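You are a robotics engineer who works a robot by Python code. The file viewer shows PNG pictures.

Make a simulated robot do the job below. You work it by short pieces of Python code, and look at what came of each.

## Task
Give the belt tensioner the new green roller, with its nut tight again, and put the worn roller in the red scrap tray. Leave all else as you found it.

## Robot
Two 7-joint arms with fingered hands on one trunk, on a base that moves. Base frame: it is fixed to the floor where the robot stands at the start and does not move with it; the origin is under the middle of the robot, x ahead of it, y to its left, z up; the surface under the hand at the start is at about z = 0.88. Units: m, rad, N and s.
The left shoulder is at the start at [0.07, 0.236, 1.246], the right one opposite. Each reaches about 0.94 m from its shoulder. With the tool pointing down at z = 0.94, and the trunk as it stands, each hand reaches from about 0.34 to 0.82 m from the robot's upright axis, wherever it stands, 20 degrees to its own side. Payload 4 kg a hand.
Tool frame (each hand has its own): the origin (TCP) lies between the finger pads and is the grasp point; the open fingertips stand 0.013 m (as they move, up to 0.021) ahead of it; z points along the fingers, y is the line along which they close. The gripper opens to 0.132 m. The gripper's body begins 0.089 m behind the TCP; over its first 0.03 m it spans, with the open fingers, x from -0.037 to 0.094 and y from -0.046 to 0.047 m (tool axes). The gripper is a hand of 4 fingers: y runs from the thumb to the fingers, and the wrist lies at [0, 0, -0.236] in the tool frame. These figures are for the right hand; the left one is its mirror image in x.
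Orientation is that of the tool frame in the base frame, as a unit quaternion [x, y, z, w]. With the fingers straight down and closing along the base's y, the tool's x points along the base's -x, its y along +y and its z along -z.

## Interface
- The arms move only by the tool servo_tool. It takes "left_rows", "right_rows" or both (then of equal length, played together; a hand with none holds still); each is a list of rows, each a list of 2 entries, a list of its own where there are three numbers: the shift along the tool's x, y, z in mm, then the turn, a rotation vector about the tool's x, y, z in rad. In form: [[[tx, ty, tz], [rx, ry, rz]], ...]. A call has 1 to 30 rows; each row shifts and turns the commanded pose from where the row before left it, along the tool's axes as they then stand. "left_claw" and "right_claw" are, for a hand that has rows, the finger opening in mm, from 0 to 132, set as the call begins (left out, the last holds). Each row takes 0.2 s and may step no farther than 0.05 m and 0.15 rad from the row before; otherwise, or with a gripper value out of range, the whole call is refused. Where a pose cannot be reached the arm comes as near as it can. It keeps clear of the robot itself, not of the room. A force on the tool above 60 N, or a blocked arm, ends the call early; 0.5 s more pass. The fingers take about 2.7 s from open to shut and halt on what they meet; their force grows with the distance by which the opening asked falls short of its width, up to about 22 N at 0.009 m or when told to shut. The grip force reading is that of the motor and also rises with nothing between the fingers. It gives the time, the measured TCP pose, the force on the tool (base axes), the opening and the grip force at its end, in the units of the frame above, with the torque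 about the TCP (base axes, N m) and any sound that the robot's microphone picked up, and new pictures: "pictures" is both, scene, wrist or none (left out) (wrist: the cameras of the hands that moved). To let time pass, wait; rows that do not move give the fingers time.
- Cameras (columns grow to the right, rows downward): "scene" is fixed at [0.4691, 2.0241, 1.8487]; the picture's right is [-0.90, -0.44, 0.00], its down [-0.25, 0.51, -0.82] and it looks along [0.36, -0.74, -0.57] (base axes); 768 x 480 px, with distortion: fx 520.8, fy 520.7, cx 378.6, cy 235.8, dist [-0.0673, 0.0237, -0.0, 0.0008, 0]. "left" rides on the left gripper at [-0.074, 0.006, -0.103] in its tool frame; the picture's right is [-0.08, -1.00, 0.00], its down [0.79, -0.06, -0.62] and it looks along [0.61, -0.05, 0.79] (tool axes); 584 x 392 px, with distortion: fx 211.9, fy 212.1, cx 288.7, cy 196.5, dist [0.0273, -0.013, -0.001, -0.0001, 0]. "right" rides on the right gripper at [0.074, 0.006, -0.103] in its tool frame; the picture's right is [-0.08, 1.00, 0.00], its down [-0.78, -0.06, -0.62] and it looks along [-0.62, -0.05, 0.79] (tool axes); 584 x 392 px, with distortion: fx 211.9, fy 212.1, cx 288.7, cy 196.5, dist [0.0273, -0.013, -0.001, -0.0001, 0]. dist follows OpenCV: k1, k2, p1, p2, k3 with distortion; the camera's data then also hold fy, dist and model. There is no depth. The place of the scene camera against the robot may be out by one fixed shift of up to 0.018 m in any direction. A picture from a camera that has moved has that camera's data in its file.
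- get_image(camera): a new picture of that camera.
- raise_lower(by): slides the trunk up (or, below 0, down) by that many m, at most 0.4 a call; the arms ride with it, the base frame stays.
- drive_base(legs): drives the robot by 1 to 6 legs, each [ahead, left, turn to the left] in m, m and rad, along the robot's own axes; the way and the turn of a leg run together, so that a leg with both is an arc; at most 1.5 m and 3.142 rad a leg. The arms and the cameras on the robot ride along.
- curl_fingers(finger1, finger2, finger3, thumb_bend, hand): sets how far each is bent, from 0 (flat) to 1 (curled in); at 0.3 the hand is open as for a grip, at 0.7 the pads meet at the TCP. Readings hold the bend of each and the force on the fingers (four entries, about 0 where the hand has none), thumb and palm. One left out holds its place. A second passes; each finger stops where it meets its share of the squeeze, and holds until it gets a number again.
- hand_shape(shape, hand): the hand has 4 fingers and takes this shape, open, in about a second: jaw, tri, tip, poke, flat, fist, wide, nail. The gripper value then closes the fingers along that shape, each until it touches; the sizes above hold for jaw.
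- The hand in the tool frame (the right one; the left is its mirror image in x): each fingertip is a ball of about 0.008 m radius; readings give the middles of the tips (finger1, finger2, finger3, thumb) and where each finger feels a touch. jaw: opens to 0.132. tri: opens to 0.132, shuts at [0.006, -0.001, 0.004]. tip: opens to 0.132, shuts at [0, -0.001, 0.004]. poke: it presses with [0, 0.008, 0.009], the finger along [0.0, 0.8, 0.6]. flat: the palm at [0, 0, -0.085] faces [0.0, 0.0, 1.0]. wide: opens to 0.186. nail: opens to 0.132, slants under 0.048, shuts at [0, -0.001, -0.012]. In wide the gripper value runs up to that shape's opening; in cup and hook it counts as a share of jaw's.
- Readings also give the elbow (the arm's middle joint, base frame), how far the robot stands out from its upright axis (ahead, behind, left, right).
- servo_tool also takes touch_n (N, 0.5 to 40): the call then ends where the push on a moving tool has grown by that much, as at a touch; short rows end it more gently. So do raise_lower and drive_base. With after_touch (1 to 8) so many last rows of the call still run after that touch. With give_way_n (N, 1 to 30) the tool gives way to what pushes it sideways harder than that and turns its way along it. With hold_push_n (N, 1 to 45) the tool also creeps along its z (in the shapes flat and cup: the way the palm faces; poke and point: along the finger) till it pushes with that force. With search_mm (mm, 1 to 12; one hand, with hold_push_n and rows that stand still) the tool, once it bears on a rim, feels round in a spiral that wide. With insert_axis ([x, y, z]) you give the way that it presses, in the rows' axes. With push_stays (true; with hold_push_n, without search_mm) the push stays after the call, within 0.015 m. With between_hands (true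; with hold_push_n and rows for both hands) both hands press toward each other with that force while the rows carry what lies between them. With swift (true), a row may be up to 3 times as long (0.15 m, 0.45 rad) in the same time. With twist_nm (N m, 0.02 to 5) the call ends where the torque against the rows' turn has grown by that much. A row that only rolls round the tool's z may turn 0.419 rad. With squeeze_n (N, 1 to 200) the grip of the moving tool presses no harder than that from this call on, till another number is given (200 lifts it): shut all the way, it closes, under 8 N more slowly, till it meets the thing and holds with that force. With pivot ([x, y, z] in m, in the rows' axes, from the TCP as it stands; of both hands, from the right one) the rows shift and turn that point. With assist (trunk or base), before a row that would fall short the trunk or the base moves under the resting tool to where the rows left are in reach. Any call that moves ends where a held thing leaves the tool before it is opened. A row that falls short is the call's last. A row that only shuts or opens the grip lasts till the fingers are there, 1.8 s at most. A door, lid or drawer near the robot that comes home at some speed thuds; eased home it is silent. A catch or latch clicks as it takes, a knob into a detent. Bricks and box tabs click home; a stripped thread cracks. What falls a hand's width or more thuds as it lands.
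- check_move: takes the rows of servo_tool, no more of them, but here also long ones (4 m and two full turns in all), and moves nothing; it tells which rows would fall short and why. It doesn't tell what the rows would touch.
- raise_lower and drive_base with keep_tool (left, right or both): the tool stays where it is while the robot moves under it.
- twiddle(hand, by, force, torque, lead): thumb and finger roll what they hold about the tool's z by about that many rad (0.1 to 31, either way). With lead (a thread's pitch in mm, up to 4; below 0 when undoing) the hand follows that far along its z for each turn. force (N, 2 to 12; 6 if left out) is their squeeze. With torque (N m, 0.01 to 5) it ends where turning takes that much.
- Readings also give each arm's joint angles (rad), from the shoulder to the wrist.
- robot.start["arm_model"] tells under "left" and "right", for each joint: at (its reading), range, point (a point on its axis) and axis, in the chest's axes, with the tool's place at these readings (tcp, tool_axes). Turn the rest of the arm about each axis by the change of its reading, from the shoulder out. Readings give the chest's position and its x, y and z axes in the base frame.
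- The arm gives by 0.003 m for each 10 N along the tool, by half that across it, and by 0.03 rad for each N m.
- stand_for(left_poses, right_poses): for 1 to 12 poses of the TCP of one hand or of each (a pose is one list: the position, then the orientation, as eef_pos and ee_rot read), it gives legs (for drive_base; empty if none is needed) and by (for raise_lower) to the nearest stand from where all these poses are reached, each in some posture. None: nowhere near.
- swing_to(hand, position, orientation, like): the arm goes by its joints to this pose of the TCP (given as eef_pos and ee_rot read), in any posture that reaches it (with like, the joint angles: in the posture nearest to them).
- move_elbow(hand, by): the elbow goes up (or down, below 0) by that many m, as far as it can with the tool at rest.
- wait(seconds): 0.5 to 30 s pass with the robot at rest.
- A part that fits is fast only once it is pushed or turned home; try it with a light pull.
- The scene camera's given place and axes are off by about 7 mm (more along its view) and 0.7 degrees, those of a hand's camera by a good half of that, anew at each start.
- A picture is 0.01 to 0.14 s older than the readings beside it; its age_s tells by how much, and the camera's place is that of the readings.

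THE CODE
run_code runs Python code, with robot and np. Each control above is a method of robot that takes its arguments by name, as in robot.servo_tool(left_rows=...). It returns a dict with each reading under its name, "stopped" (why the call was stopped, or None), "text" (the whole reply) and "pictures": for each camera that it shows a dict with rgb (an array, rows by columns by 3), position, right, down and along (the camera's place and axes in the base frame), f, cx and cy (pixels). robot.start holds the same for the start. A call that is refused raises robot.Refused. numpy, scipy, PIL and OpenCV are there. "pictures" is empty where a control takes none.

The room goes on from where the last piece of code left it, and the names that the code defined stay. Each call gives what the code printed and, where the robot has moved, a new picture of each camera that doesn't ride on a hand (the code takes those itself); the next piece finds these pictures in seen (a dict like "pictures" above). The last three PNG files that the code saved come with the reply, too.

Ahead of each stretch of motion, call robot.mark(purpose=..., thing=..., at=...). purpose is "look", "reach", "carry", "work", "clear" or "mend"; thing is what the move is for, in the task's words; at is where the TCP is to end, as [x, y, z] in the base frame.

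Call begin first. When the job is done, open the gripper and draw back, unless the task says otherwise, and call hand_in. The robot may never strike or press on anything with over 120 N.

Request:
begin()

```text
The code runs in /workdir/runs/start0.
t: 0.0
left_eef_pos: [0.4844, -0.0211, 1.1307]
left_ee_rot: [0.0, 1.0, 0.001, -0.002]
left_wrist_force: [-0.4, -0.2, -0.2]
left_torque: [-0.01, 0.0, -0.01]
left_grip_width: 0.1316
left_gripper_force: 0.1
left_shape: jaw
left_bend: [0.3, 0.3, 0.3, 0.3]
left_finger forces: [0.0, 0.0, 0.0, 0.0, 0.0, 0.0]
left_fingertips: [[-0.0236, 0.0742, 0.0054], [0.0008, 0.0741, 0.0051], [0.0231, 0.0746, 0.0049], [-0.0002, -0.075, 0.0042]]
left_joint angles: [2.388, 0.075, -2.025, 1.658, -1.114, 0.777, -1.564]
left_elbow: [0.3176, 0.2312, 1.4913]
right_eef_pos: [0.4226, -0.5224, 1.086]
right_ee_rot: [0.0, 1.0, 0.001, -0.001]
right_wrist_force: [0.5, 0.3, -0.9]
right_torque: [0.0, 0.01, 0.0]
right_grip_width: 0.132
right_gripper_force: 0.0
right_shape: jaw
right_bend: [0.3, 0.3, 0.3, 0.3]
right_finger forces: [0.1, 0.0, 0.0, 0.0, 0.0, 0.1]
right_fingertips: [[0.023, 0.0733, 0.004], [-0.0001, 0.0729, 0.0048], [-0.0228, 0.0744, 0.0043], [0.0002, -0.0752, 0.004]]
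right_joint angles: [-0.134, 2.197, 0.031, 1.817, -1.272, 0.565, 0.387]
right_elbow: [0.1256, -0.5151, 1.4463]
trunk travel left (down, up): [-0.725, 0.215]
robot x, y, heading: [-0.0021, -0.0039, -0.001]
stands out: [0.585, 0.288, 0.306, 0.609]
chest position: [0.0033, -0.0023, 1.2452]
chest axes: [[1.0, 0.0, -0.0029], [0.0, 1.0, 0.0019], [0.0029, -0.0019, 1.0]]
at 0 s; pictures: scene
```

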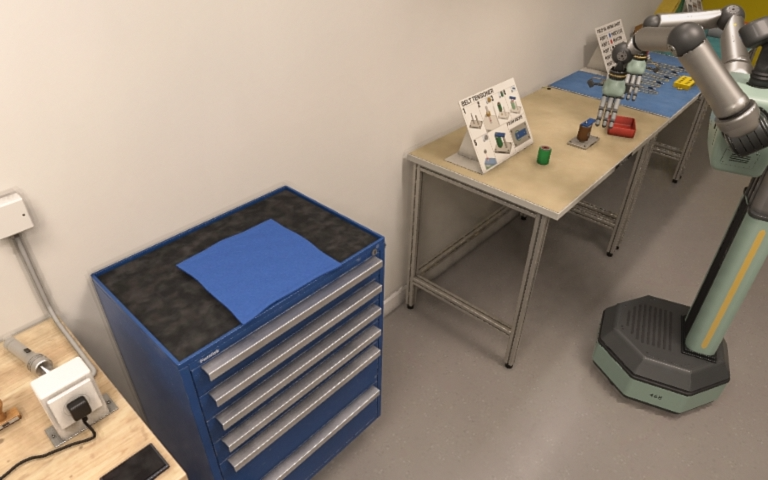

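```python
from PIL import Image
import cv2
print(robot.start.keys())
print(robot.start['arm_model'])
P={}
for c in ['scene','left','right']:
    r=robot.get_image(camera=c)
    P[c]=r['pictures'][c]
    print(c,{k:v for k,v in P[c].items() if k!='rgb'})
im=Image.fromarray(P['scene']['rgb']).crop((440,40,700,220)).resize((1300,900),Image.LANCZOS); im.save('s.png')
Image.fromarray(P['left']['rgb']).resize((1460,980),Image.LANCZOS).save('l.png')
Image.fromarray(P['right']['rgb']).resize((1460,980),Image.LANCZOS).save('r.png')
```

```text
dict_keys(['stopped', 'text', 't', 'left_eef_pos', 'left_ee_rot', 'left_wrist_force', 'left_torque', 'left_grip_width', 'left_gripper_force', 'left_shape', 'left_bend', 'left_finger forces', 'left_fingertips', 'left_joint angles', 'left_elbow', 'right_eef_pos', 'right_ee_rot', 'right_wrist_force', 'right_torque', 'right_grip_width', 'right_gripper_force', 'right_shape', 'right_bend', 'right_finger forces', 'right_fingertips', 'right_joint angles', 'right_elbow', 'trunk travel left (down, up)', 'robot x, y, heading', 'stands out', 'chest position', 'chest axes', 'pictures', 'arm_model'])
{'left': {'at': [2.38778, 0.07487, -2.02406, 1.65859, -1.11387, 0.77667, -1.56434], 'range': [[-1.15192, 2.96706], [-0.40143, 2.56563], [-2.56563, 2.56563], [0.03491, 2.51327], [-1.46608, 1.46608], [-2.00713, 2.00713], [-3.00197, 3.00197]], 'point': [[0.0664, 0.1646, 0.0002], [0.0664, 0.2379, 0.0], [0.1373, 0.2458, 0.076], [0.3142, 0.2362, 0.2455], [0.4219, -0.0161, 0.1805], [0.4772, -0.0166, 0.1248], [0.4775, -0.0168, 0.0698]], 'axis': [[0.0, -1.0, 0.0019], [-0.7311, 0.0013, 0.6822], [-0.6803, -0.0762, -0.729], [0.6349, 0.4355, -0.6381], [-0.7098, 0.0027, -0.7044], [0.0064, 1.0, -0.0026], [-0.0048, 0.0027, 1.0]], 'slides': [False, False, False, False, False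, False, False], 'tcp': [0.4783, -0.0172, -0.1116], 'tool_axes': [[-1.0, 0.0, -0.0048], [0.0, 1.0, -0.0027], [0.0048, -0.0027, -1.0]]}, 'right': {'at': [-0.13387, 2.19737, 0.03124, 1.81619, -1.27269, 0.56584, 0.38694], 'range': [[-1.15192, 2.96706], [-0.40143, 2.56563], [-2.56563, 2.56563], [0.03491, 2.51327], [-1.46608, 1.46608], [-2.00713, 2.00713], [-3.00197, 3.00197]], 'point': [[0.0664, -0.1599, 0.0008], [0.0664, -0.2332, 0.0009], [0.0743, -0.3175, 0.0617], [0.1242, -0.5136, 0.2001], [0.3991, -0.4781, 0.1487], [0.4153, -0.5172, 0.0826], [0.4155, -0.5174, 0.0276]], 'axis': [[0.0, -1.0, 0.0019], [-0.9914, 0.0003, 0.1305], [0.0765, -0.8089, 0.5829], [0.0747, 0.5876, 0.8057], [0.3159, -0.7803, 0.5398], [0.9261, 0.3773, 0.0035], [0.0049, -0.0028, -1.0]], 'slides': [False, False, False, False, False, False, False], 'tcp': [0.4164, -0.5179, -0.1537], 'tool_axes': [[-1.0, 0.0001, -0.0049], [0.0001, 1.0, -0.0028], [0.0049, -0.0028, -1.0]]}}
scene {'position': array([0.4691, 2.0241, 1.8487]), 'right': array([-0.8995, -0.4369,  0.    ]), 'down': array([-0.2489,  0.5124, -0.8219]), 'along': array([ 0.3591, -0.7393, -0.5696]), 'f': 520.8, 'cx': 378.6, 'cy': 235.8, 'fy': 520.7, 'dist': array([-0.0673,  0.0237, -0.    ,  0.0008,  0.    ]), 'model': 'radial', 'age_s': 0.054}
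left {'position': array([ 0.5582, -0.0153,  1.235 ]), 'right': array([ 0.0773, -0.997 , -0.0016]), 'down': array([-0.7845, -0.0618,  0.6172]), 'along': array([-0.6154, -0.0464, -0.7869]), 'f': 211.9, 'cx': 288.7, 'cy': 196.5, 'fy': 212.1, 'dist': array([ 0.0273, -0.013 , -0.001 , -0.0001,  0.    ]), 'model': 'radial', 'age_s': 0.018}
right {'position': array([ 0.3493, -0.5158,  1.1917]), 'right': array([7.71e-02, 9.97e-01, 8.00e-04]), 'down': array([ 0.786 , -0.0612,  0.6152]), 'along': array([ 0.6134, -0.0468, -0.7884]), 'f': 211.9, 'cx': 288.7, 'cy': 196.5, 'fy': 212.1, 'dist': array([ 0.0273, -0.013 , -0.001 , -0.0001,  0.    ]), 'model': 'radial', 'age_s': 0.04}
at 0 s; pictures: s.png, l.png, r.png
```

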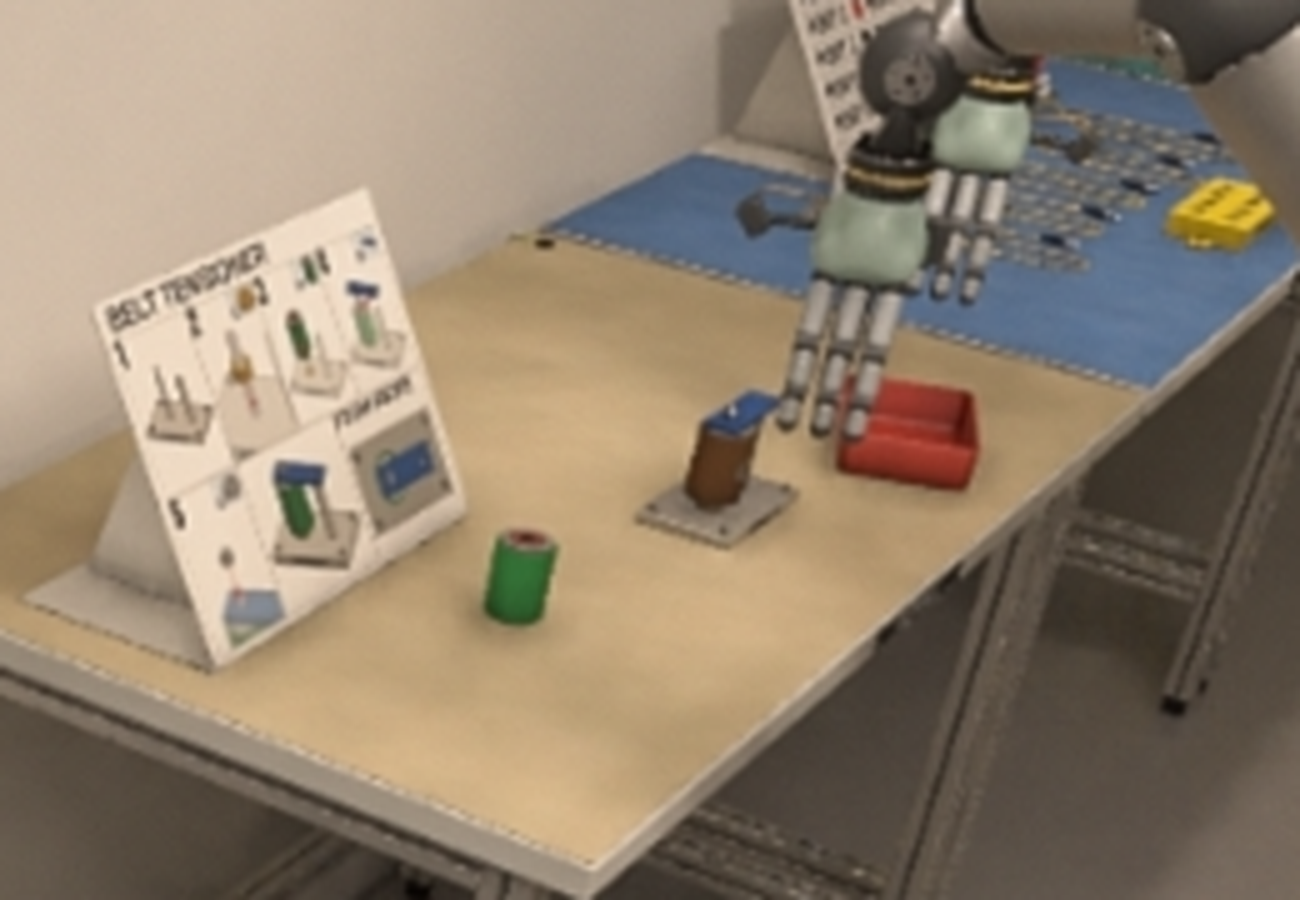

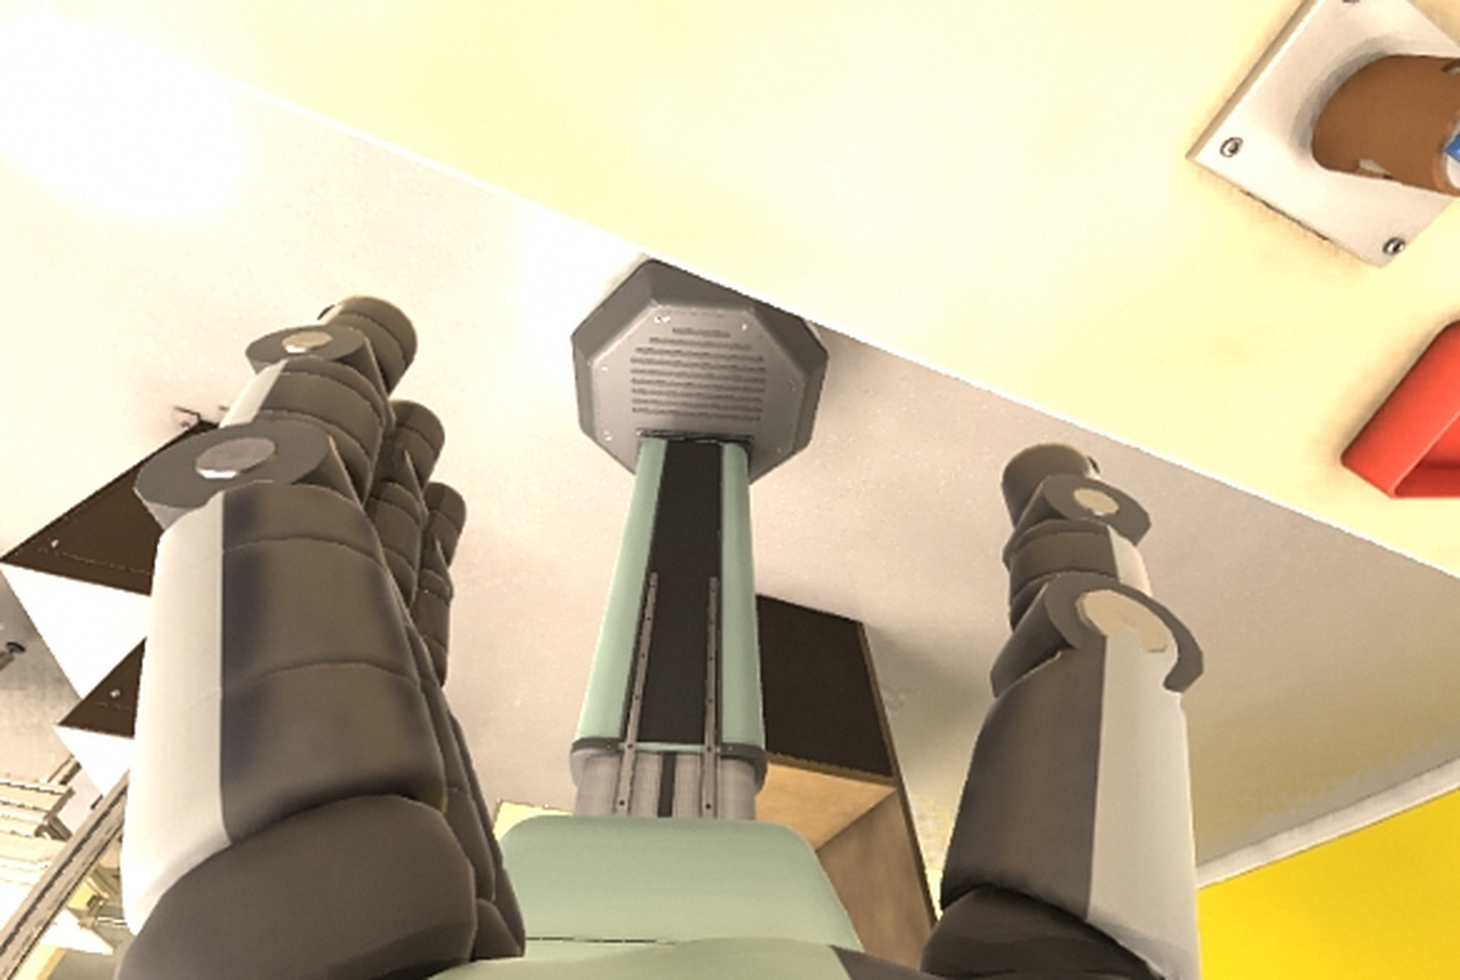

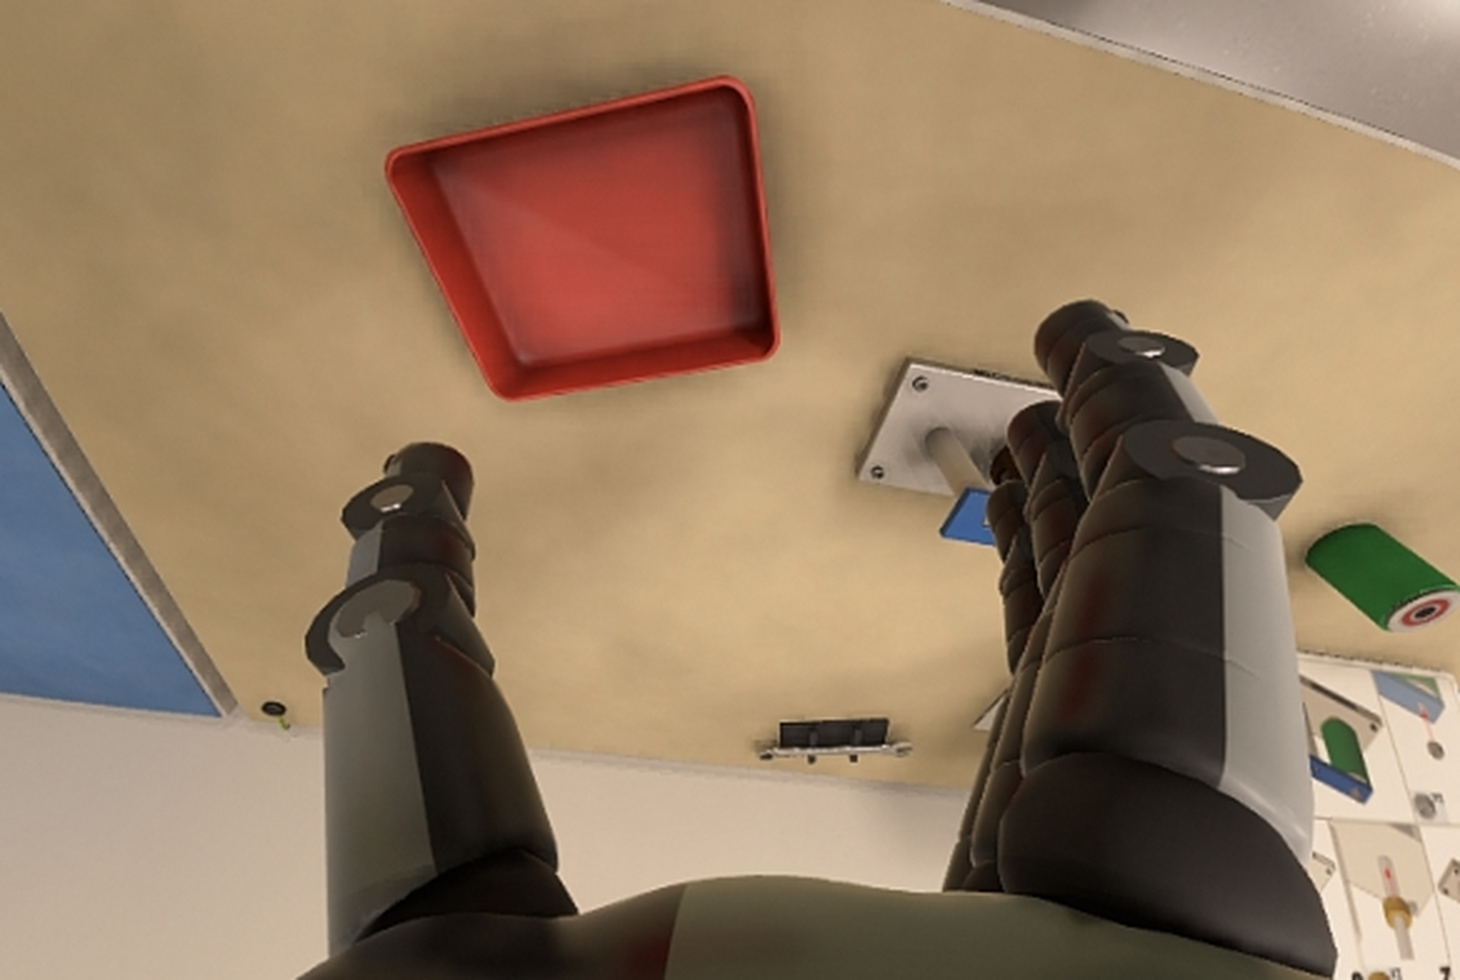

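```python
from scipy.spatial.transform import Rotation as Rot
def K(p): return np.array([[p['f'],0,p['cx']],[0,p['fy'],p['cy']],[0,0,1]])
def Rc(p): return np.stack([p['right'],p['down'],p['along']],1)
def ray(p,u,v):
    x=cv2.undistortPoints(np.array([[[u,v]]],float),K(p),np.array(p['dist'],float))[0,0]
    d=Rc(p)@np.array([x[0],x[1],1]); return np.array(p['position']),d/np.linalg.norm(d)
def onz(p,u,v,z):
    o,d=ray(p,u,v); return o+d*(z-o[2])/d[2]
def proj(p,X):
    X=np.atleast_2d(np.array(X,float)); c=(X-p['position'])@Rc(p)
    return cv2.projectPoints(c,np.zeros(3),np.zeros(3),K(p),np.array(p['dist'],float))[0][:,0]
def tri(obs):
    A=np.zeros((3,3));b=np.zeros(3)
    rs=[ray(*o) for o in obs]
    for o,d in rs:
        M=np.eye(3)-np.outer(d,d);A+=M;b+=M@o
    X=np.linalg.solve(A,b)
    return X,[float(np.linalg.norm(np.cross(X-o,d))) for o,d in rs]
def crop(p,box,s,name,grid=True):
    from PIL import ImageDraw
    rgb=p['rgb'] if isinstance(p,dict) else p
    im=Image.fromarray(rgb).crop(box); im=im.resize((int(im.width*s),int(im.height*s)),Image.BICUBIC)
    if grid:
        d=ImageDraw.Draw(im); st=10 if s>=5 else 20 if s>=3 else 50
        for u in range((box[0]//st+1)*st,box[2],st):
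            x=(u-box[0]+.5)*s; d.line([x,0,x,8],fill=(255,0,0)); d.text((x+2,8),str(u),fill=(255,0,0))
        for v in range((box[1]//st+1)*st,box[3],st):
            y=(v-box[1]+.5)*s; d.line([0,y,8,y],fill=(255,0,0)); d.text((10,y-5),str(v),fill=(255,0,0))
    im.save(name)
np.set_printoptions(precision=4,suppress=True)
# average several scene frames
def avg(c,n=6):
    ps=[robot.get_image(camera=c)['pictures'][c] for i in range(n)]
    p=dict(ps[-1]); p['rgb']=np.mean([q['rgb'].astype(float) for q in ps],0).round().astype(np.uint8); return p
S0=avg('scene',8);R0=avg('right');L0=avg('left')
crop(S0,(450,70,545,180),10,'a.png')
crop(S0,(525,105,645,175),10,'b.png')
crop(R0,(280,130,584,392),4.5,'c.png')
for n,(u,v) in dict(tray=(620/2.5,230/2.5),spanner=(835/2.5,735/2.5),corner=(908/2.5,360/2.5),corner2=(858/2.5,478/2.5),post=(938/2.5,440/2.5),green=(1345/2.5,555/2.5)).items():
    print(n,onz(R0,u,v,0.88))
for n,(u,v) in dict(c1=(1187/2.5,155/2.5),c2=(1382/2.5,265/2.5)).items():
    print(n,onz(L0,u,v,0.88))
for n,(u,v) in dict(green=(543,162),base=(583,141),tray=(621,131)).items():
    print(n,onz(S0,u,v,0.88))
```

```text
tray [ 0.4107 -0.575   0.88  ]
spanner [ 0.9579 -0.4314  0.88  ]
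corner [ 0.4976 -0.4106  0.88  ]
corner2 [ 0.5873 -0.4341  0.88  ]
post [ 0.5587 -0.3818  0.88  ]
green [ 0.6976 -0.0334  0.88  ]
c1 [ 0.5402 -0.2787  0.88  ]
c2 [ 0.494 -0.439  0.88 ]
green [ 0.7019 -0.0136  0.88  ]
base [ 0.5802 -0.3083  0.88  ]
tray [ 0.4328 -0.5099  0.88  ]
at 0 s; pictures: a.png, b.png, c.png
```

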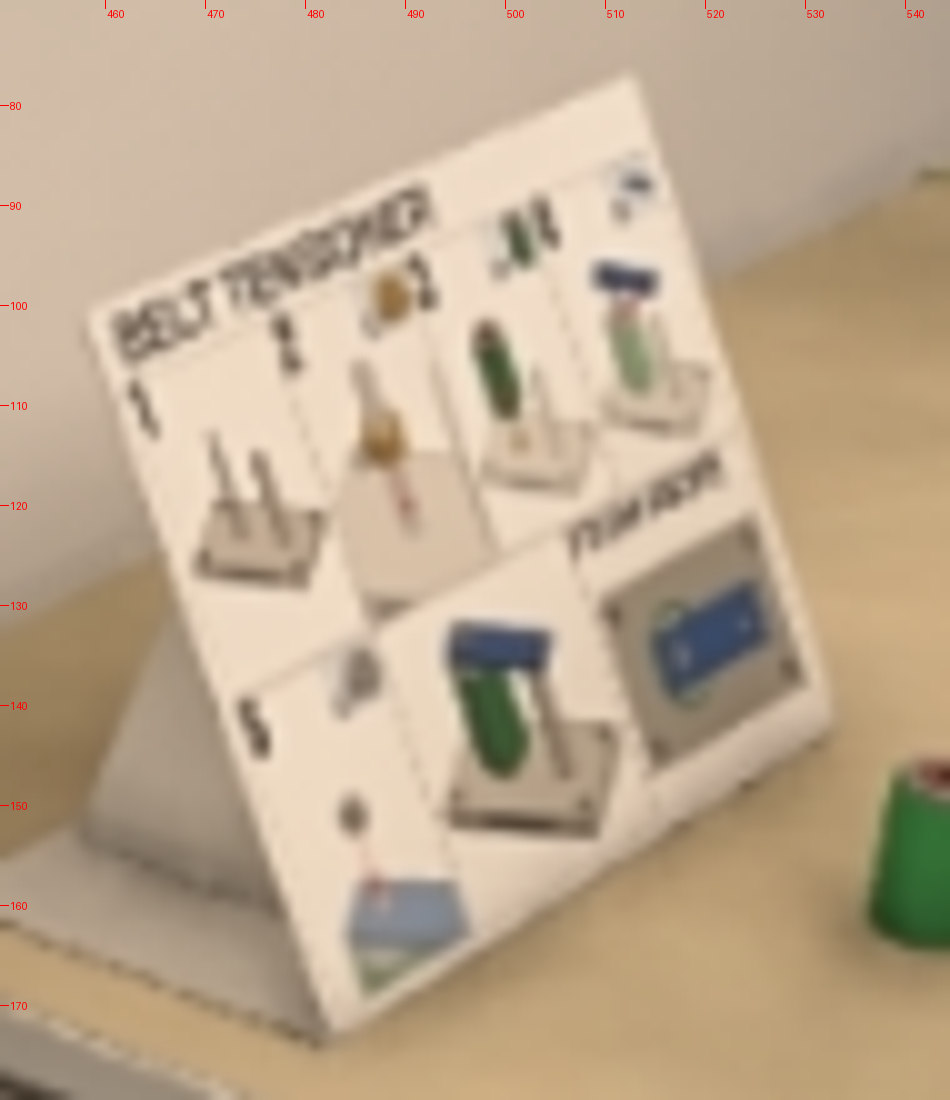

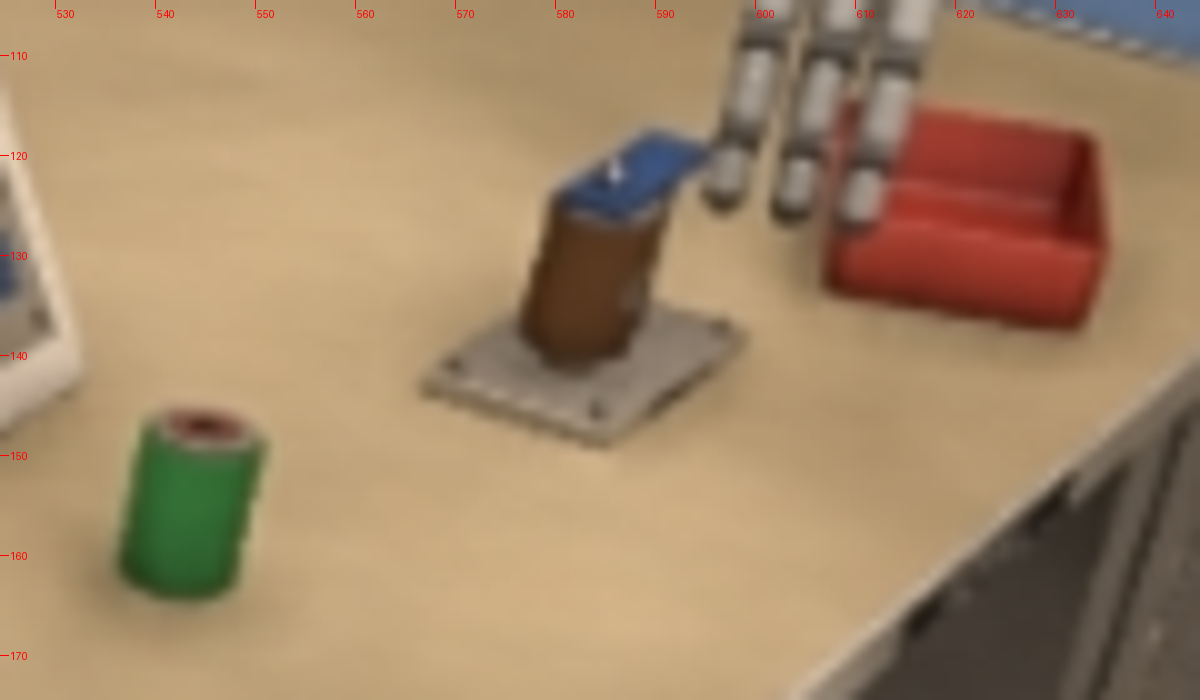

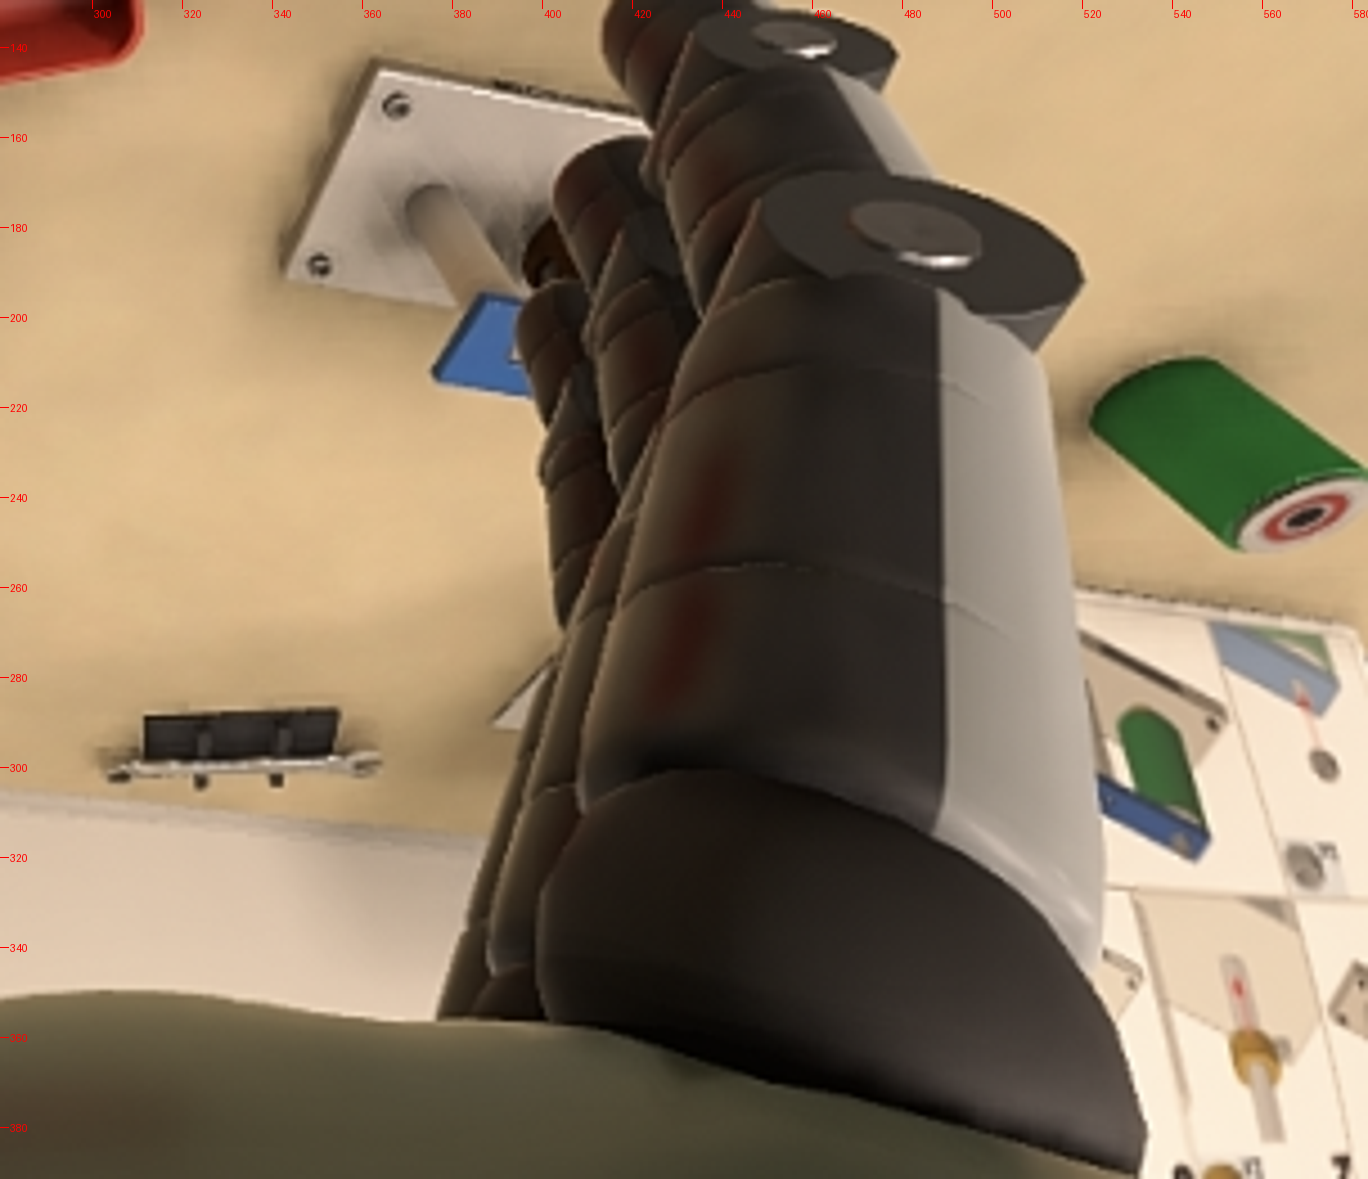

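```python
crop(L0,(460,0,584,130),8,'a.png')
crop(R0,(330,130,430,230),10,'b.png')
crop(R0,(290,270,380,320),14,'c.png')
print(tri([(L0,1394/2.5-.3,246/2.5-.3),(R0,920/2.5-.3,383/2.5-.3)]))
print(tri([(L0,1394/2.5-.3,246/2.5-.3),(R0,920/2.5-.3,383/2.5-.3),(S0,596.5,137)]))
print(tri([(L0,1231/2.5-.3,147/2.5-.3),(S0,584.2,145.3)]))
print('green top',tri([(R0,569.5,244),(S0,544.7,147)]))
```

```text
(array([ 0.5061, -0.4097,  0.9006]), [0.003292300097052831, 0.0032923000970527744])
(array([ 0.5168, -0.407 ,  0.8841]), [0.018121917376564052, 0.006850193406341516, 0.01869372087470906])
(array([ 0.5583, -0.314 ,  0.8603]), [0.012929920140764379, 0.012929920140764262])
green top (array([ 0.7041, -0.0234,  0.939 ]), [0.004961034646669253, 0.004961034646669465])
at 0 s; pictures: a.png, b.png, c.png
```

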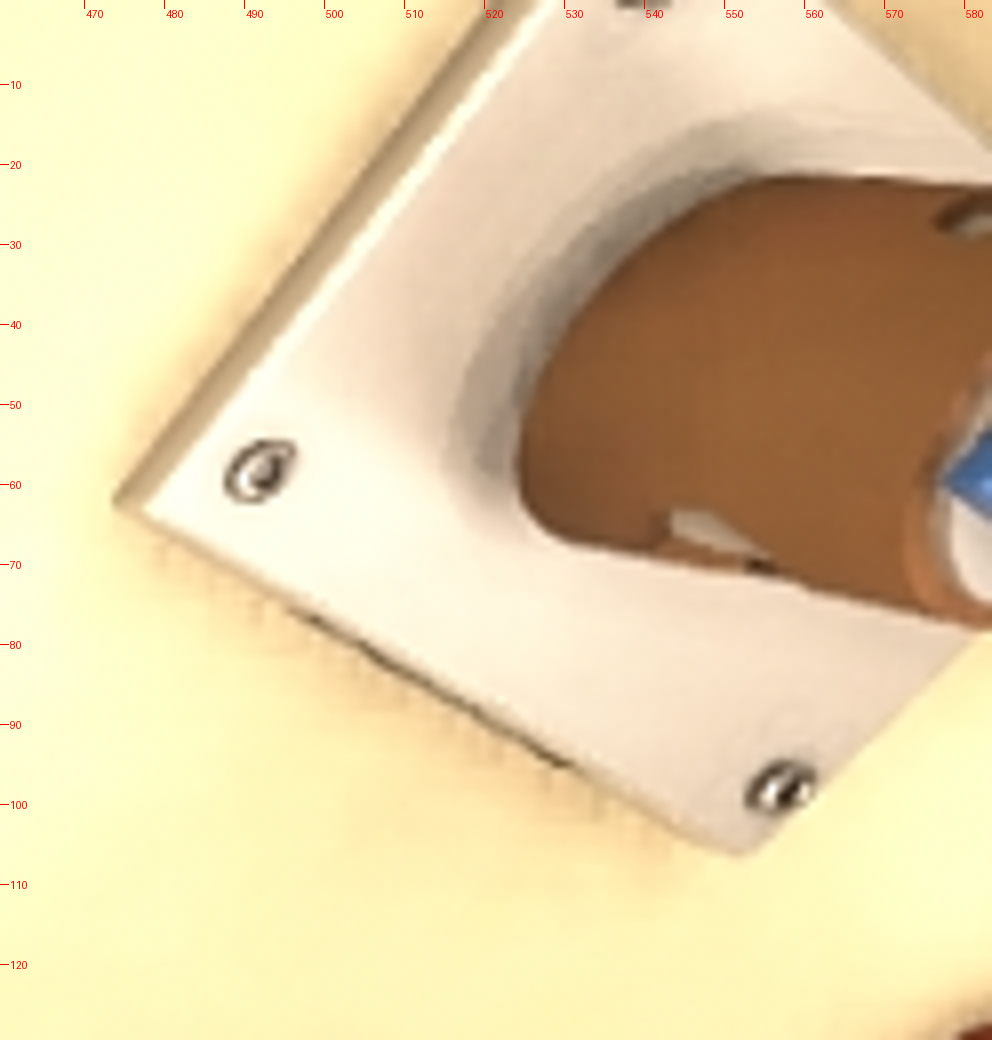

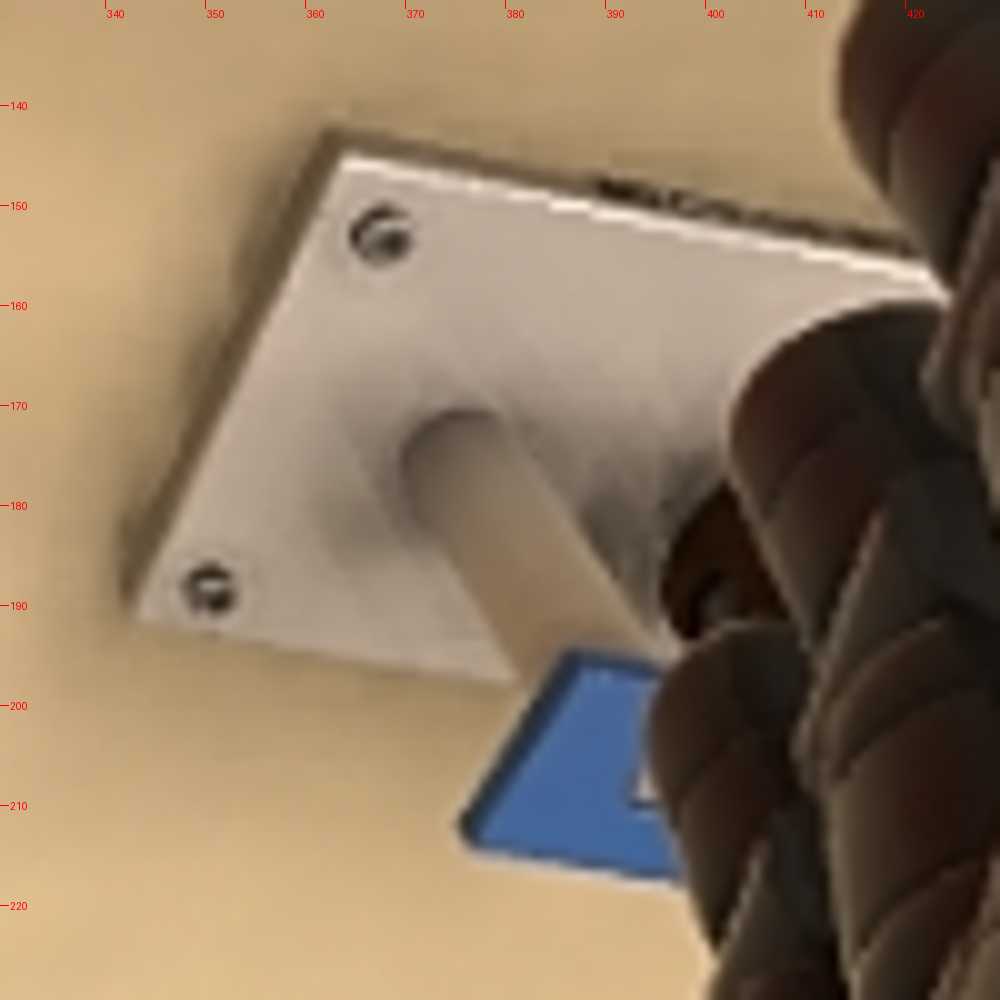

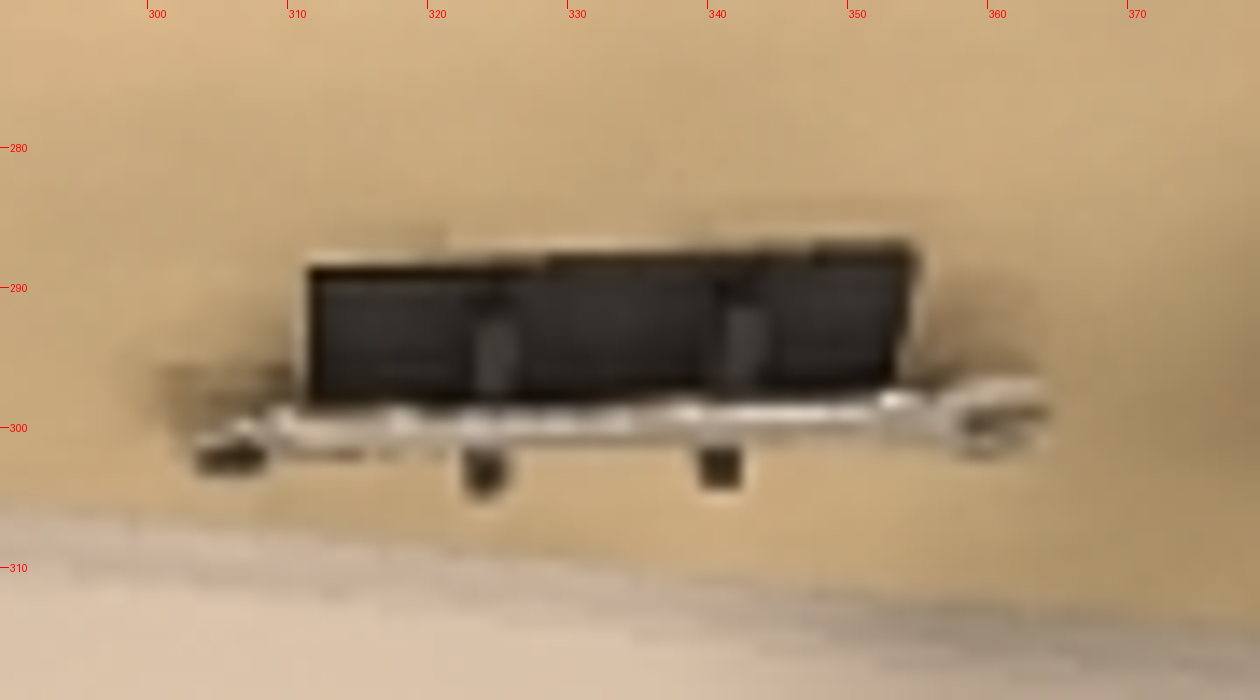

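```python
zt=0.886
print('edge R',onz(R0,950/2.5,2/2.5,zt),onz(R0,1455/2.5,162/2.5,zt))
print('edge L',onz(L0,400/2.5,155/2.5,zt),onz(L0,1455/2.5,578/2.5,zt))
print('table corners S',[onz(S0,*q,zt) for q in [(558.5,213.5),(409,154),(669,117.5),(542,87.5)]])
print('tray rim',[onz(R0,u/2.5,v/2.5,zt+.04) for u,v in [(385,155),(745,72),(782,355),(500,403)]])
print('tray floor',[onz(R0,u/2.5,v/2.5,zt+.003) for u,v in [(430,152),(722,95),(755,325),(522,365)]])
print('spanner holder',[onz(R0,u,v,zt) for u,v in [(311,288),(355,286.5),(311.5,298),(353,297)]])
print('spanner',[onz(R0,u,v,zt+.03) for u,v in [(303,302),(364,299)]])
print('card',[onz(S0,*q,zt) for q in [(482,174),(532.5,142.5),(445.5,159.5)]], onz(R0,389,291,zt), onz(R0,582,270,zt))
print('screws R',[onz(R0,u,v,.898) for u,v in [(367.5,153),(350.5,188.3)]], 'post',onz(R0,375.5,176,.896))
print('screws L',[onz(L0,u,v,.898) for u,v in [(557,98),(492,58.3),(540,-2)]])
print('screws S',[onz(S0,u,v,.898) for u,v in [(596.5,137),(584.2,145.3),(569.7,141)]])
print('nut S',[onz(S0,586,121.5,z) for z in (.97,.98,.99,1.0)])
print('blue corner',[(onz(R0,376.5,214,z),onz(R0,387,196,z),onz(L0,577.5,59.5,z)) for z in (.96,.97,.98)])
```

```text
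edge R [ 0.3341 -0.4178  0.886 ] [ 0.4098 -0.1553  0.886 ]
edge L [0.507  0.1602 0.886 ] [ 0.2342 -0.7423  0.886 ]
table corners S [array([0.5717, 0.3778, 0.886 ]), array([1.225 , 0.1753, 0.886 ]), array([ 0.227 , -0.7889,  0.886 ]), array([ 0.89  , -0.9412,  0.886 ])]
tray rim [array([ 0.3662, -0.6592,  0.926 ]), array([ 0.3501, -0.5065,  0.926 ]), array([ 0.4675, -0.4928,  0.926 ]), array([ 0.484 , -0.6506,  0.926 ])]
tray floor [array([ 0.3689, -0.6572,  0.889 ]), array([ 0.3575, -0.5161,  0.889 ]), array([ 0.4643, -0.5051,  0.889 ]), array([ 0.4784, -0.6474,  0.889 ])]
spanner holder [array([ 0.9092, -0.4975,  0.886 ]), array([ 0.9101, -0.3783,  0.886 ]), array([ 0.9643, -0.4968,  0.886 ]), array([ 0.9671, -0.3777,  0.886 ])]
spanner [array([ 0.9237, -0.5216,  0.916 ]), array([ 0.919 , -0.3615,  0.916 ])]
card [array([0.8969, 0.2133, 0.886 ]), array([ 0.7807, -0.174 ,  0.886 ]), array([1.0693, 0.1565, 0.886 ])] [ 0.9403 -0.2822  0.886 ] [0.8795 0.1836 0.886 ]
screws R [array([ 0.5041, -0.4082,  0.898 ]), array([ 0.5684, -0.4269,  0.898 ])] post [ 0.548  -0.3882  0.896 ]
screws L [array([ 0.5085, -0.4147,  0.898 ]), array([ 0.547 , -0.2856,  0.898 ]), array([ 0.6105, -0.3051,  0.898 ])]
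screws S [array([ 0.5289, -0.3383,  0.898 ]), array([ 0.5671, -0.2206,  0.898 ]), array([ 0.6316, -0.2377,  0.898 ])]
nut S [array([ 0.5868, -0.3137,  0.97  ]), array([ 0.5855, -0.2871,  0.98  ]), array([ 0.5841, -0.2605,  0.99  ]), array([ 0.5828, -0.2339,  1.    ])]
blue corner [(array([ 0.5724, -0.4028,  0.96  ]), array([ 0.5393, -0.3944,  0.96  ]), array([ 0.5577, -0.3328,  0.96  ])), (array([ 0.5627, -0.4077,  0.97  ]), array([ 0.5311, -0.3997,  0.97  ]), array([ 0.5577, -0.3213,  0.97  ])), (array([ 0.5531, -0.4126,  0.98  ]), array([ 0.5229, -0.4049,  0.98  ]), array([ 0.5577, -0.3097,  0.98  ]))]
at 0 s; pictures: none, as the robot has not moved
```

```python
from scipy.optimize import least_squares
AM=robot.start['arm_model']
def fk(h,q):
    m=AM[h]; T=np.eye(4)
    for i in range(7):
        a=np.array(m['axis'][i]);a=a/np.linalg.norm(a);p=np.array(m['point'][i])
        R=Rot.from_rotvec(a*(q[i]-m['at'][i])).as_matrix();Ti=np.eye(4);Ti[:3,:3]=R;Ti[:3,3]=p-R@p;T=T@Ti
    return T[:3,:3]@np.array(m['tcp'])+T[:3,3], T[:3,:3]@np.array(m['tool_axes']).T
def Rz(a): return Rot.from_rotvec([0,0,a]).as_matrix()
R00=np.diag([-1.,1,-1])
def Rd(yaw): return Rz(yaw)@R00
def ik(h,p,R,stand,q0=None,cz=1.2452):
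    Rb=Rz(stand[2]); c=np.array([stand[0],stand[1],cz])+Rb@np.array([.005,0,0])
    pl=Rb.T@(np.array(p)-c); Rl=Rb.T@R
    m=AM[h]; rg=np.array(m['range']); q0=np.array(m['at'] if q0 is None else q0)
    def f(q):
        a,B=fk(h,q); return np.r_[(a-pl)*100,Rot.from_matrix(B@Rl.T).as_rotvec()*20,(q-q0)*.02]
    s=least_squares(f,np.clip(q0,rg[:,0]+.04,rg[:,1]-.04),bounds=(rg[:,0]+.03,rg[:,1]-.03))
    e=f(s.x); return s.x,round(np.linalg.norm(e[:3])*10,1),round(np.linalg.norm(e[3:6])/20,3)
TH=-0.293
nv=np.array([np.cos(TH),np.sin(TH),0]);tv=np.array([-np.sin(TH),np.cos(TH),0]);ez=np.array([0,0,1.])
st=list((0.17*nv-0.04*tv)[:2])+[TH]
for name,h,p in [('nut','left',(.565,-.335,.98)),('plate','right',(.558,-.36,.97)),('rollerhi','right',(.565,-.335,1.06)),('green','right',(.70,-.025,.93)),('greenhi','right',(.70,-.025,1.02)),('tray','right',(.42,-.58,.93)),('spanner','right',(.93,-.44,.91))]:
    for y in (-np.pi/2,0,np.pi/2):
        print(name,h,round(y,2),*ik(h,p,Rd(TH+y),st))
# chest front
for uv in [(708,150),(712,168),(715,120)]:
    o,d=ray(S0,*uv); print([o+d*(yy-o[1])/d[1] for yy in (0.1,0,-.1)])
o,d=ray(L0,650/2.5,820/2.5); print([o+d*(xx-o[0])/d[0] for xx in (0.1,.15,.2)])
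o,d=ray(L0,650/2.5,940/2.5); print([o+d*(xx-o[0])/d[0] for xx in (0.1,.15,.2)])
```

```text
nut left -1.57 [ 2.2705 -0.2985 -2.2774  1.581  -0.6178  0.6582 -2.7522] 0.0 0.0
nut left 0 [ 2.089  -0.2054 -2.0574  1.5216 -0.9933  0.5369 -1.3832] 0.0 0.0
nut left 1.57 [ 1.9457 -0.161  -1.8865  1.4686 -1.2331  0.4088  0.0688] 0.0 0.0
plate right -1.57 [-1.1219  2.5356  1.1157  2.0477 -1.1986  0.24    2.972 ] 5.0 0.036
plate right 0 [-1.1219  2.5356  1.1172  2.053  -1.1992  0.2348  1.4123] 4.9 0.036
plate right 1.57 [-1.1219  2.5356  1.1172  2.053  -1.1992  0.2348 -0.1585] 4.9 0.036
rollerhi right -1.57 [-1.1191  2.5356  1.405   2.0087 -1.4361  0.3744  2.972 ] 6.8 0.06
rollerhi right 0 [-1.1188  2.5356  1.4073  2.0164 -1.4361  0.3692  1.4168] 6.7 0.059
rollerhi right 1.57 [-1.1188  2.5356  1.4072  2.0163 -1.4361  0.3692 -0.1541] 6.7 0.059
green right -1.57 [-1.1219  2.5356  0.9996  2.1609 -0.4195  0.0204  2.972 ] 200.9 0.721
green right 0 [-1.1219  2.5356  1.0282  2.1685 -0.4524  0.032   1.5628] 202.3 0.696
green right 1.57 [-1.1219  2.5356  1.0282  2.1685 -0.4524  0.0319 -0.008 ] 202.3 0.696
greenhi right -1.57 [-1.1219  2.5356  1.1652  2.1186 -0.5329  0.1006  2.972 ] 167.5 0.756
greenhi right 0 [-1.1219  2.5356  1.1996  2.1363 -0.5669  0.1087  1.6342] 168.6 0.719
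greenhi right 1.57 [-1.1219  2.5356  1.1995  2.1363 -0.5669  0.1087  0.0634] 168.6 0.719
tray right -1.57 [-0.5744  2.0683  0.2775  2.1686 -1.0523  0.1549  2.4203] 0.0 0.0
tray right 0 [-0.5428  2.1287  0.2019  2.1741 -0.9744  0.1732  0.8663] 0.0 0.0
tray right 1.57 [-0.5158  2.2158  0.1113  2.1812 -0.8632  0.1966 -0.6792] 0.0 0.0
spanner right -1.57 [-1.1219  2.5356  0.7487  1.5237 -0.444   0.1864  2.6161] 160.8 0.599
spanner right 0 [-1.1219  2.5356  0.7487  1.5237 -0.4441  0.1864  1.0454] 160.8 0.599
spanner right 1.57 [-1.1219  2.5356  0.7487  1.5237 -0.444   0.1864 -0.5254] 160.8 0.599
[array([0.1539, 0.1   , 1.1012]), array([0.1375, 0.    , 1.0624]), array([ 0.1211, -0.1   ,  1.0235])]
[array([0.1217, 0.1   , 1.04  ]), array([0.1037, 0.    , 0.9979]), array([ 0.0856, -0.1   ,  0.9559])]
[array([0.1662, 0.1   , 1.2075]), array([0.1505, 0.    , 1.1742]), array([ 0.1347, -0.1   ,  1.1409])]
[array([0.1   , 0.0052, 1.067 ]), array([0.15  , 0.0029, 1.0853]), array([0.2   , 0.0007, 1.1036])]
[array([ 0.1   , -0.0027,  1.1387]), array([ 0.15  , -0.0041,  1.1492]), array([ 0.2   , -0.0054,  1.1597])]
at 0 s; pictures: none, as the robot has not moved
```

```python
qm=np.array([2.1,0.1,2.0,1.6,1.0,-0.5,1.4])
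def best(h,p,R,st,cz=1.2452,n=10,branch=None):
    rg=np.array(AM[h]['range']); rs=np.random.RandomState(0); out=[]
    for i in range(n):
        q0=rg.mean(1)+(rs.rand(7)-.5)*(rg[:,1]-rg[:,0])*.7
        q,e,a=ik(h,p,R,st,q0,cz)
        if e<.5 and a<.01 and (branch is None or (q[1]>1.57)==branch):
            out.append((np.min(np.minimum(q-rg[:,0],rg[:,1]-q)),q))
    return max(out,key=lambda x:x[0]) if out else None
for name,h,p in [('plate','right',(.558,-.36,.97)),('rollerhi','right',(.565,-.335,1.06)),('green','right',(.70,-.025,.93)),('greenhi','right',(.70,-.025,1.02)),('tray','right',(.42,-.58,.93))]:
    print(name,best(h,p,Rd(TH+np.pi/2),st,branch=False))
for n0,t0 in [(0.1,-0.1),(0.1,-0.17),(0.14,-0.14),(0.06,-0.14)]:
    s2=list((n0*nv+t0*tv)[:2])+[TH]; print(n0,t0)
    for name,h,p in [('nut','right',(.565,-.335,.98)),('nuthi','right',(.565,-.335,1.06)),('plate','left',(.558,-.36,.97)),('green','left',(.70,-.025,.93)),('tray','left',(.42,-.54,.93))]:
        print('  ',name,*ik(h,p,Rd(TH+(0 if h=='right' else np.pi/2)),s2))
```

```text
plate (np.float64(0.0659601163500314), array([ 1.8536,  0.603 , -1.8134,  2.0012, -1.4001,  0.181 , -0.1855]))
rollerhi (np.float64(0.03000000025950844), array([ 2.0638,  0.5263, -1.7917,  1.9672, -1.4361,  0.4066, -0.1495]))
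green None
greenhi None
tray (np.float64(0.030000002159762784), array([ 1.9442, -0.3714,  2.0072,  2.1627,  1.1384,  0.1331, -0.1723]))
0.1 -0.1
   nut [-1.1219  2.5356  1.1181  1.9569 -0.9901  0.2207  1.3759] 40.2 0.267
   nuthi [-1.1219  2.5356  1.3453  1.9015 -1.227   0.3179  1.3559] 33.0 0.248
   plate [ 1.9026 -0.1352 -1.9706  1.2719 -1.2405  0.4457 -0.1566] 0.0 0.0
   green [ 1.9921  0.6213 -2.2837  1.5915 -1.1102  0.331  -0.6467] 0.0 0.0
   tray [ 1.5818 -0.3714 -1.6234  1.1148 -1.294   0.0171 -0.0777] 30.8 0.233
0.1 -0.17
   nut [-1.1219  2.5356  1.1183  2.0106 -0.8453  0.1785  1.4501] 67.3 0.399
   nuthi [-1.1219  2.5356  1.3323  1.9623 -1.0525  0.2796  1.4584] 55.6 0.385
   plate [ 1.937   0.0594 -1.9957  1.4834 -1.2038  0.4011 -0.1519] 0.0 0.0
   green [ 2.0232  0.7241 -2.3528  1.5422 -1.1131  0.3471 -0.8054] 0.0 0.0
   tray [ 1.6123 -0.3714 -1.6415  1.0925 -1.4361  0.0688 -0.1004] 10.1 0.079
0.14 -0.14
   nut [-1.1219  2.5356  1.1497  2.0696 -0.947   0.1928  1.4941] 48.3 0.31
   nuthi [-1.1219  2.5356  1.3802  2.0221 -1.1694  0.3108  1.4998] 39.6 0.29
   plate [ 1.9466  0.0203 -1.9519  1.5788 -1.1969  0.3756 -0.0145] 0.0 0.0
   green [ 2.0734  0.7633 -2.3526  1.7476 -1.1031  0.2803 -0.6623] 0.0 0.0
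   tray [ 1.5976 -0.3714 -1.619   1.2158 -1.3967  0.0348  0.0221] 16.9 0.131
0.06 -0.14
   nut [-1.1219  2.5356  1.0896  1.9154 -0.8604  0.1989  1.3571] 63.2 0.382
   nuthi [-1.1219  2.5356  1.3004  1.8615 -1.0765  0.2851  1.3463] 52.3 0.368
   plate [ 1.893  -0.0847 -2.0224  1.1908 -1.2423  0.4751 -0.2907] 0.0 0.0
   green [ 1.9471  0.5908 -2.3049  1.3661 -1.1252  0.4062 -0.8197] 0.0 0.0
   tray [ 1.6064 -0.3714 -1.6539  0.9993 -1.3417  0.066  -0.1865] 22.0 0.169
at 0 s; pictures: none, as the robot has not moved
```

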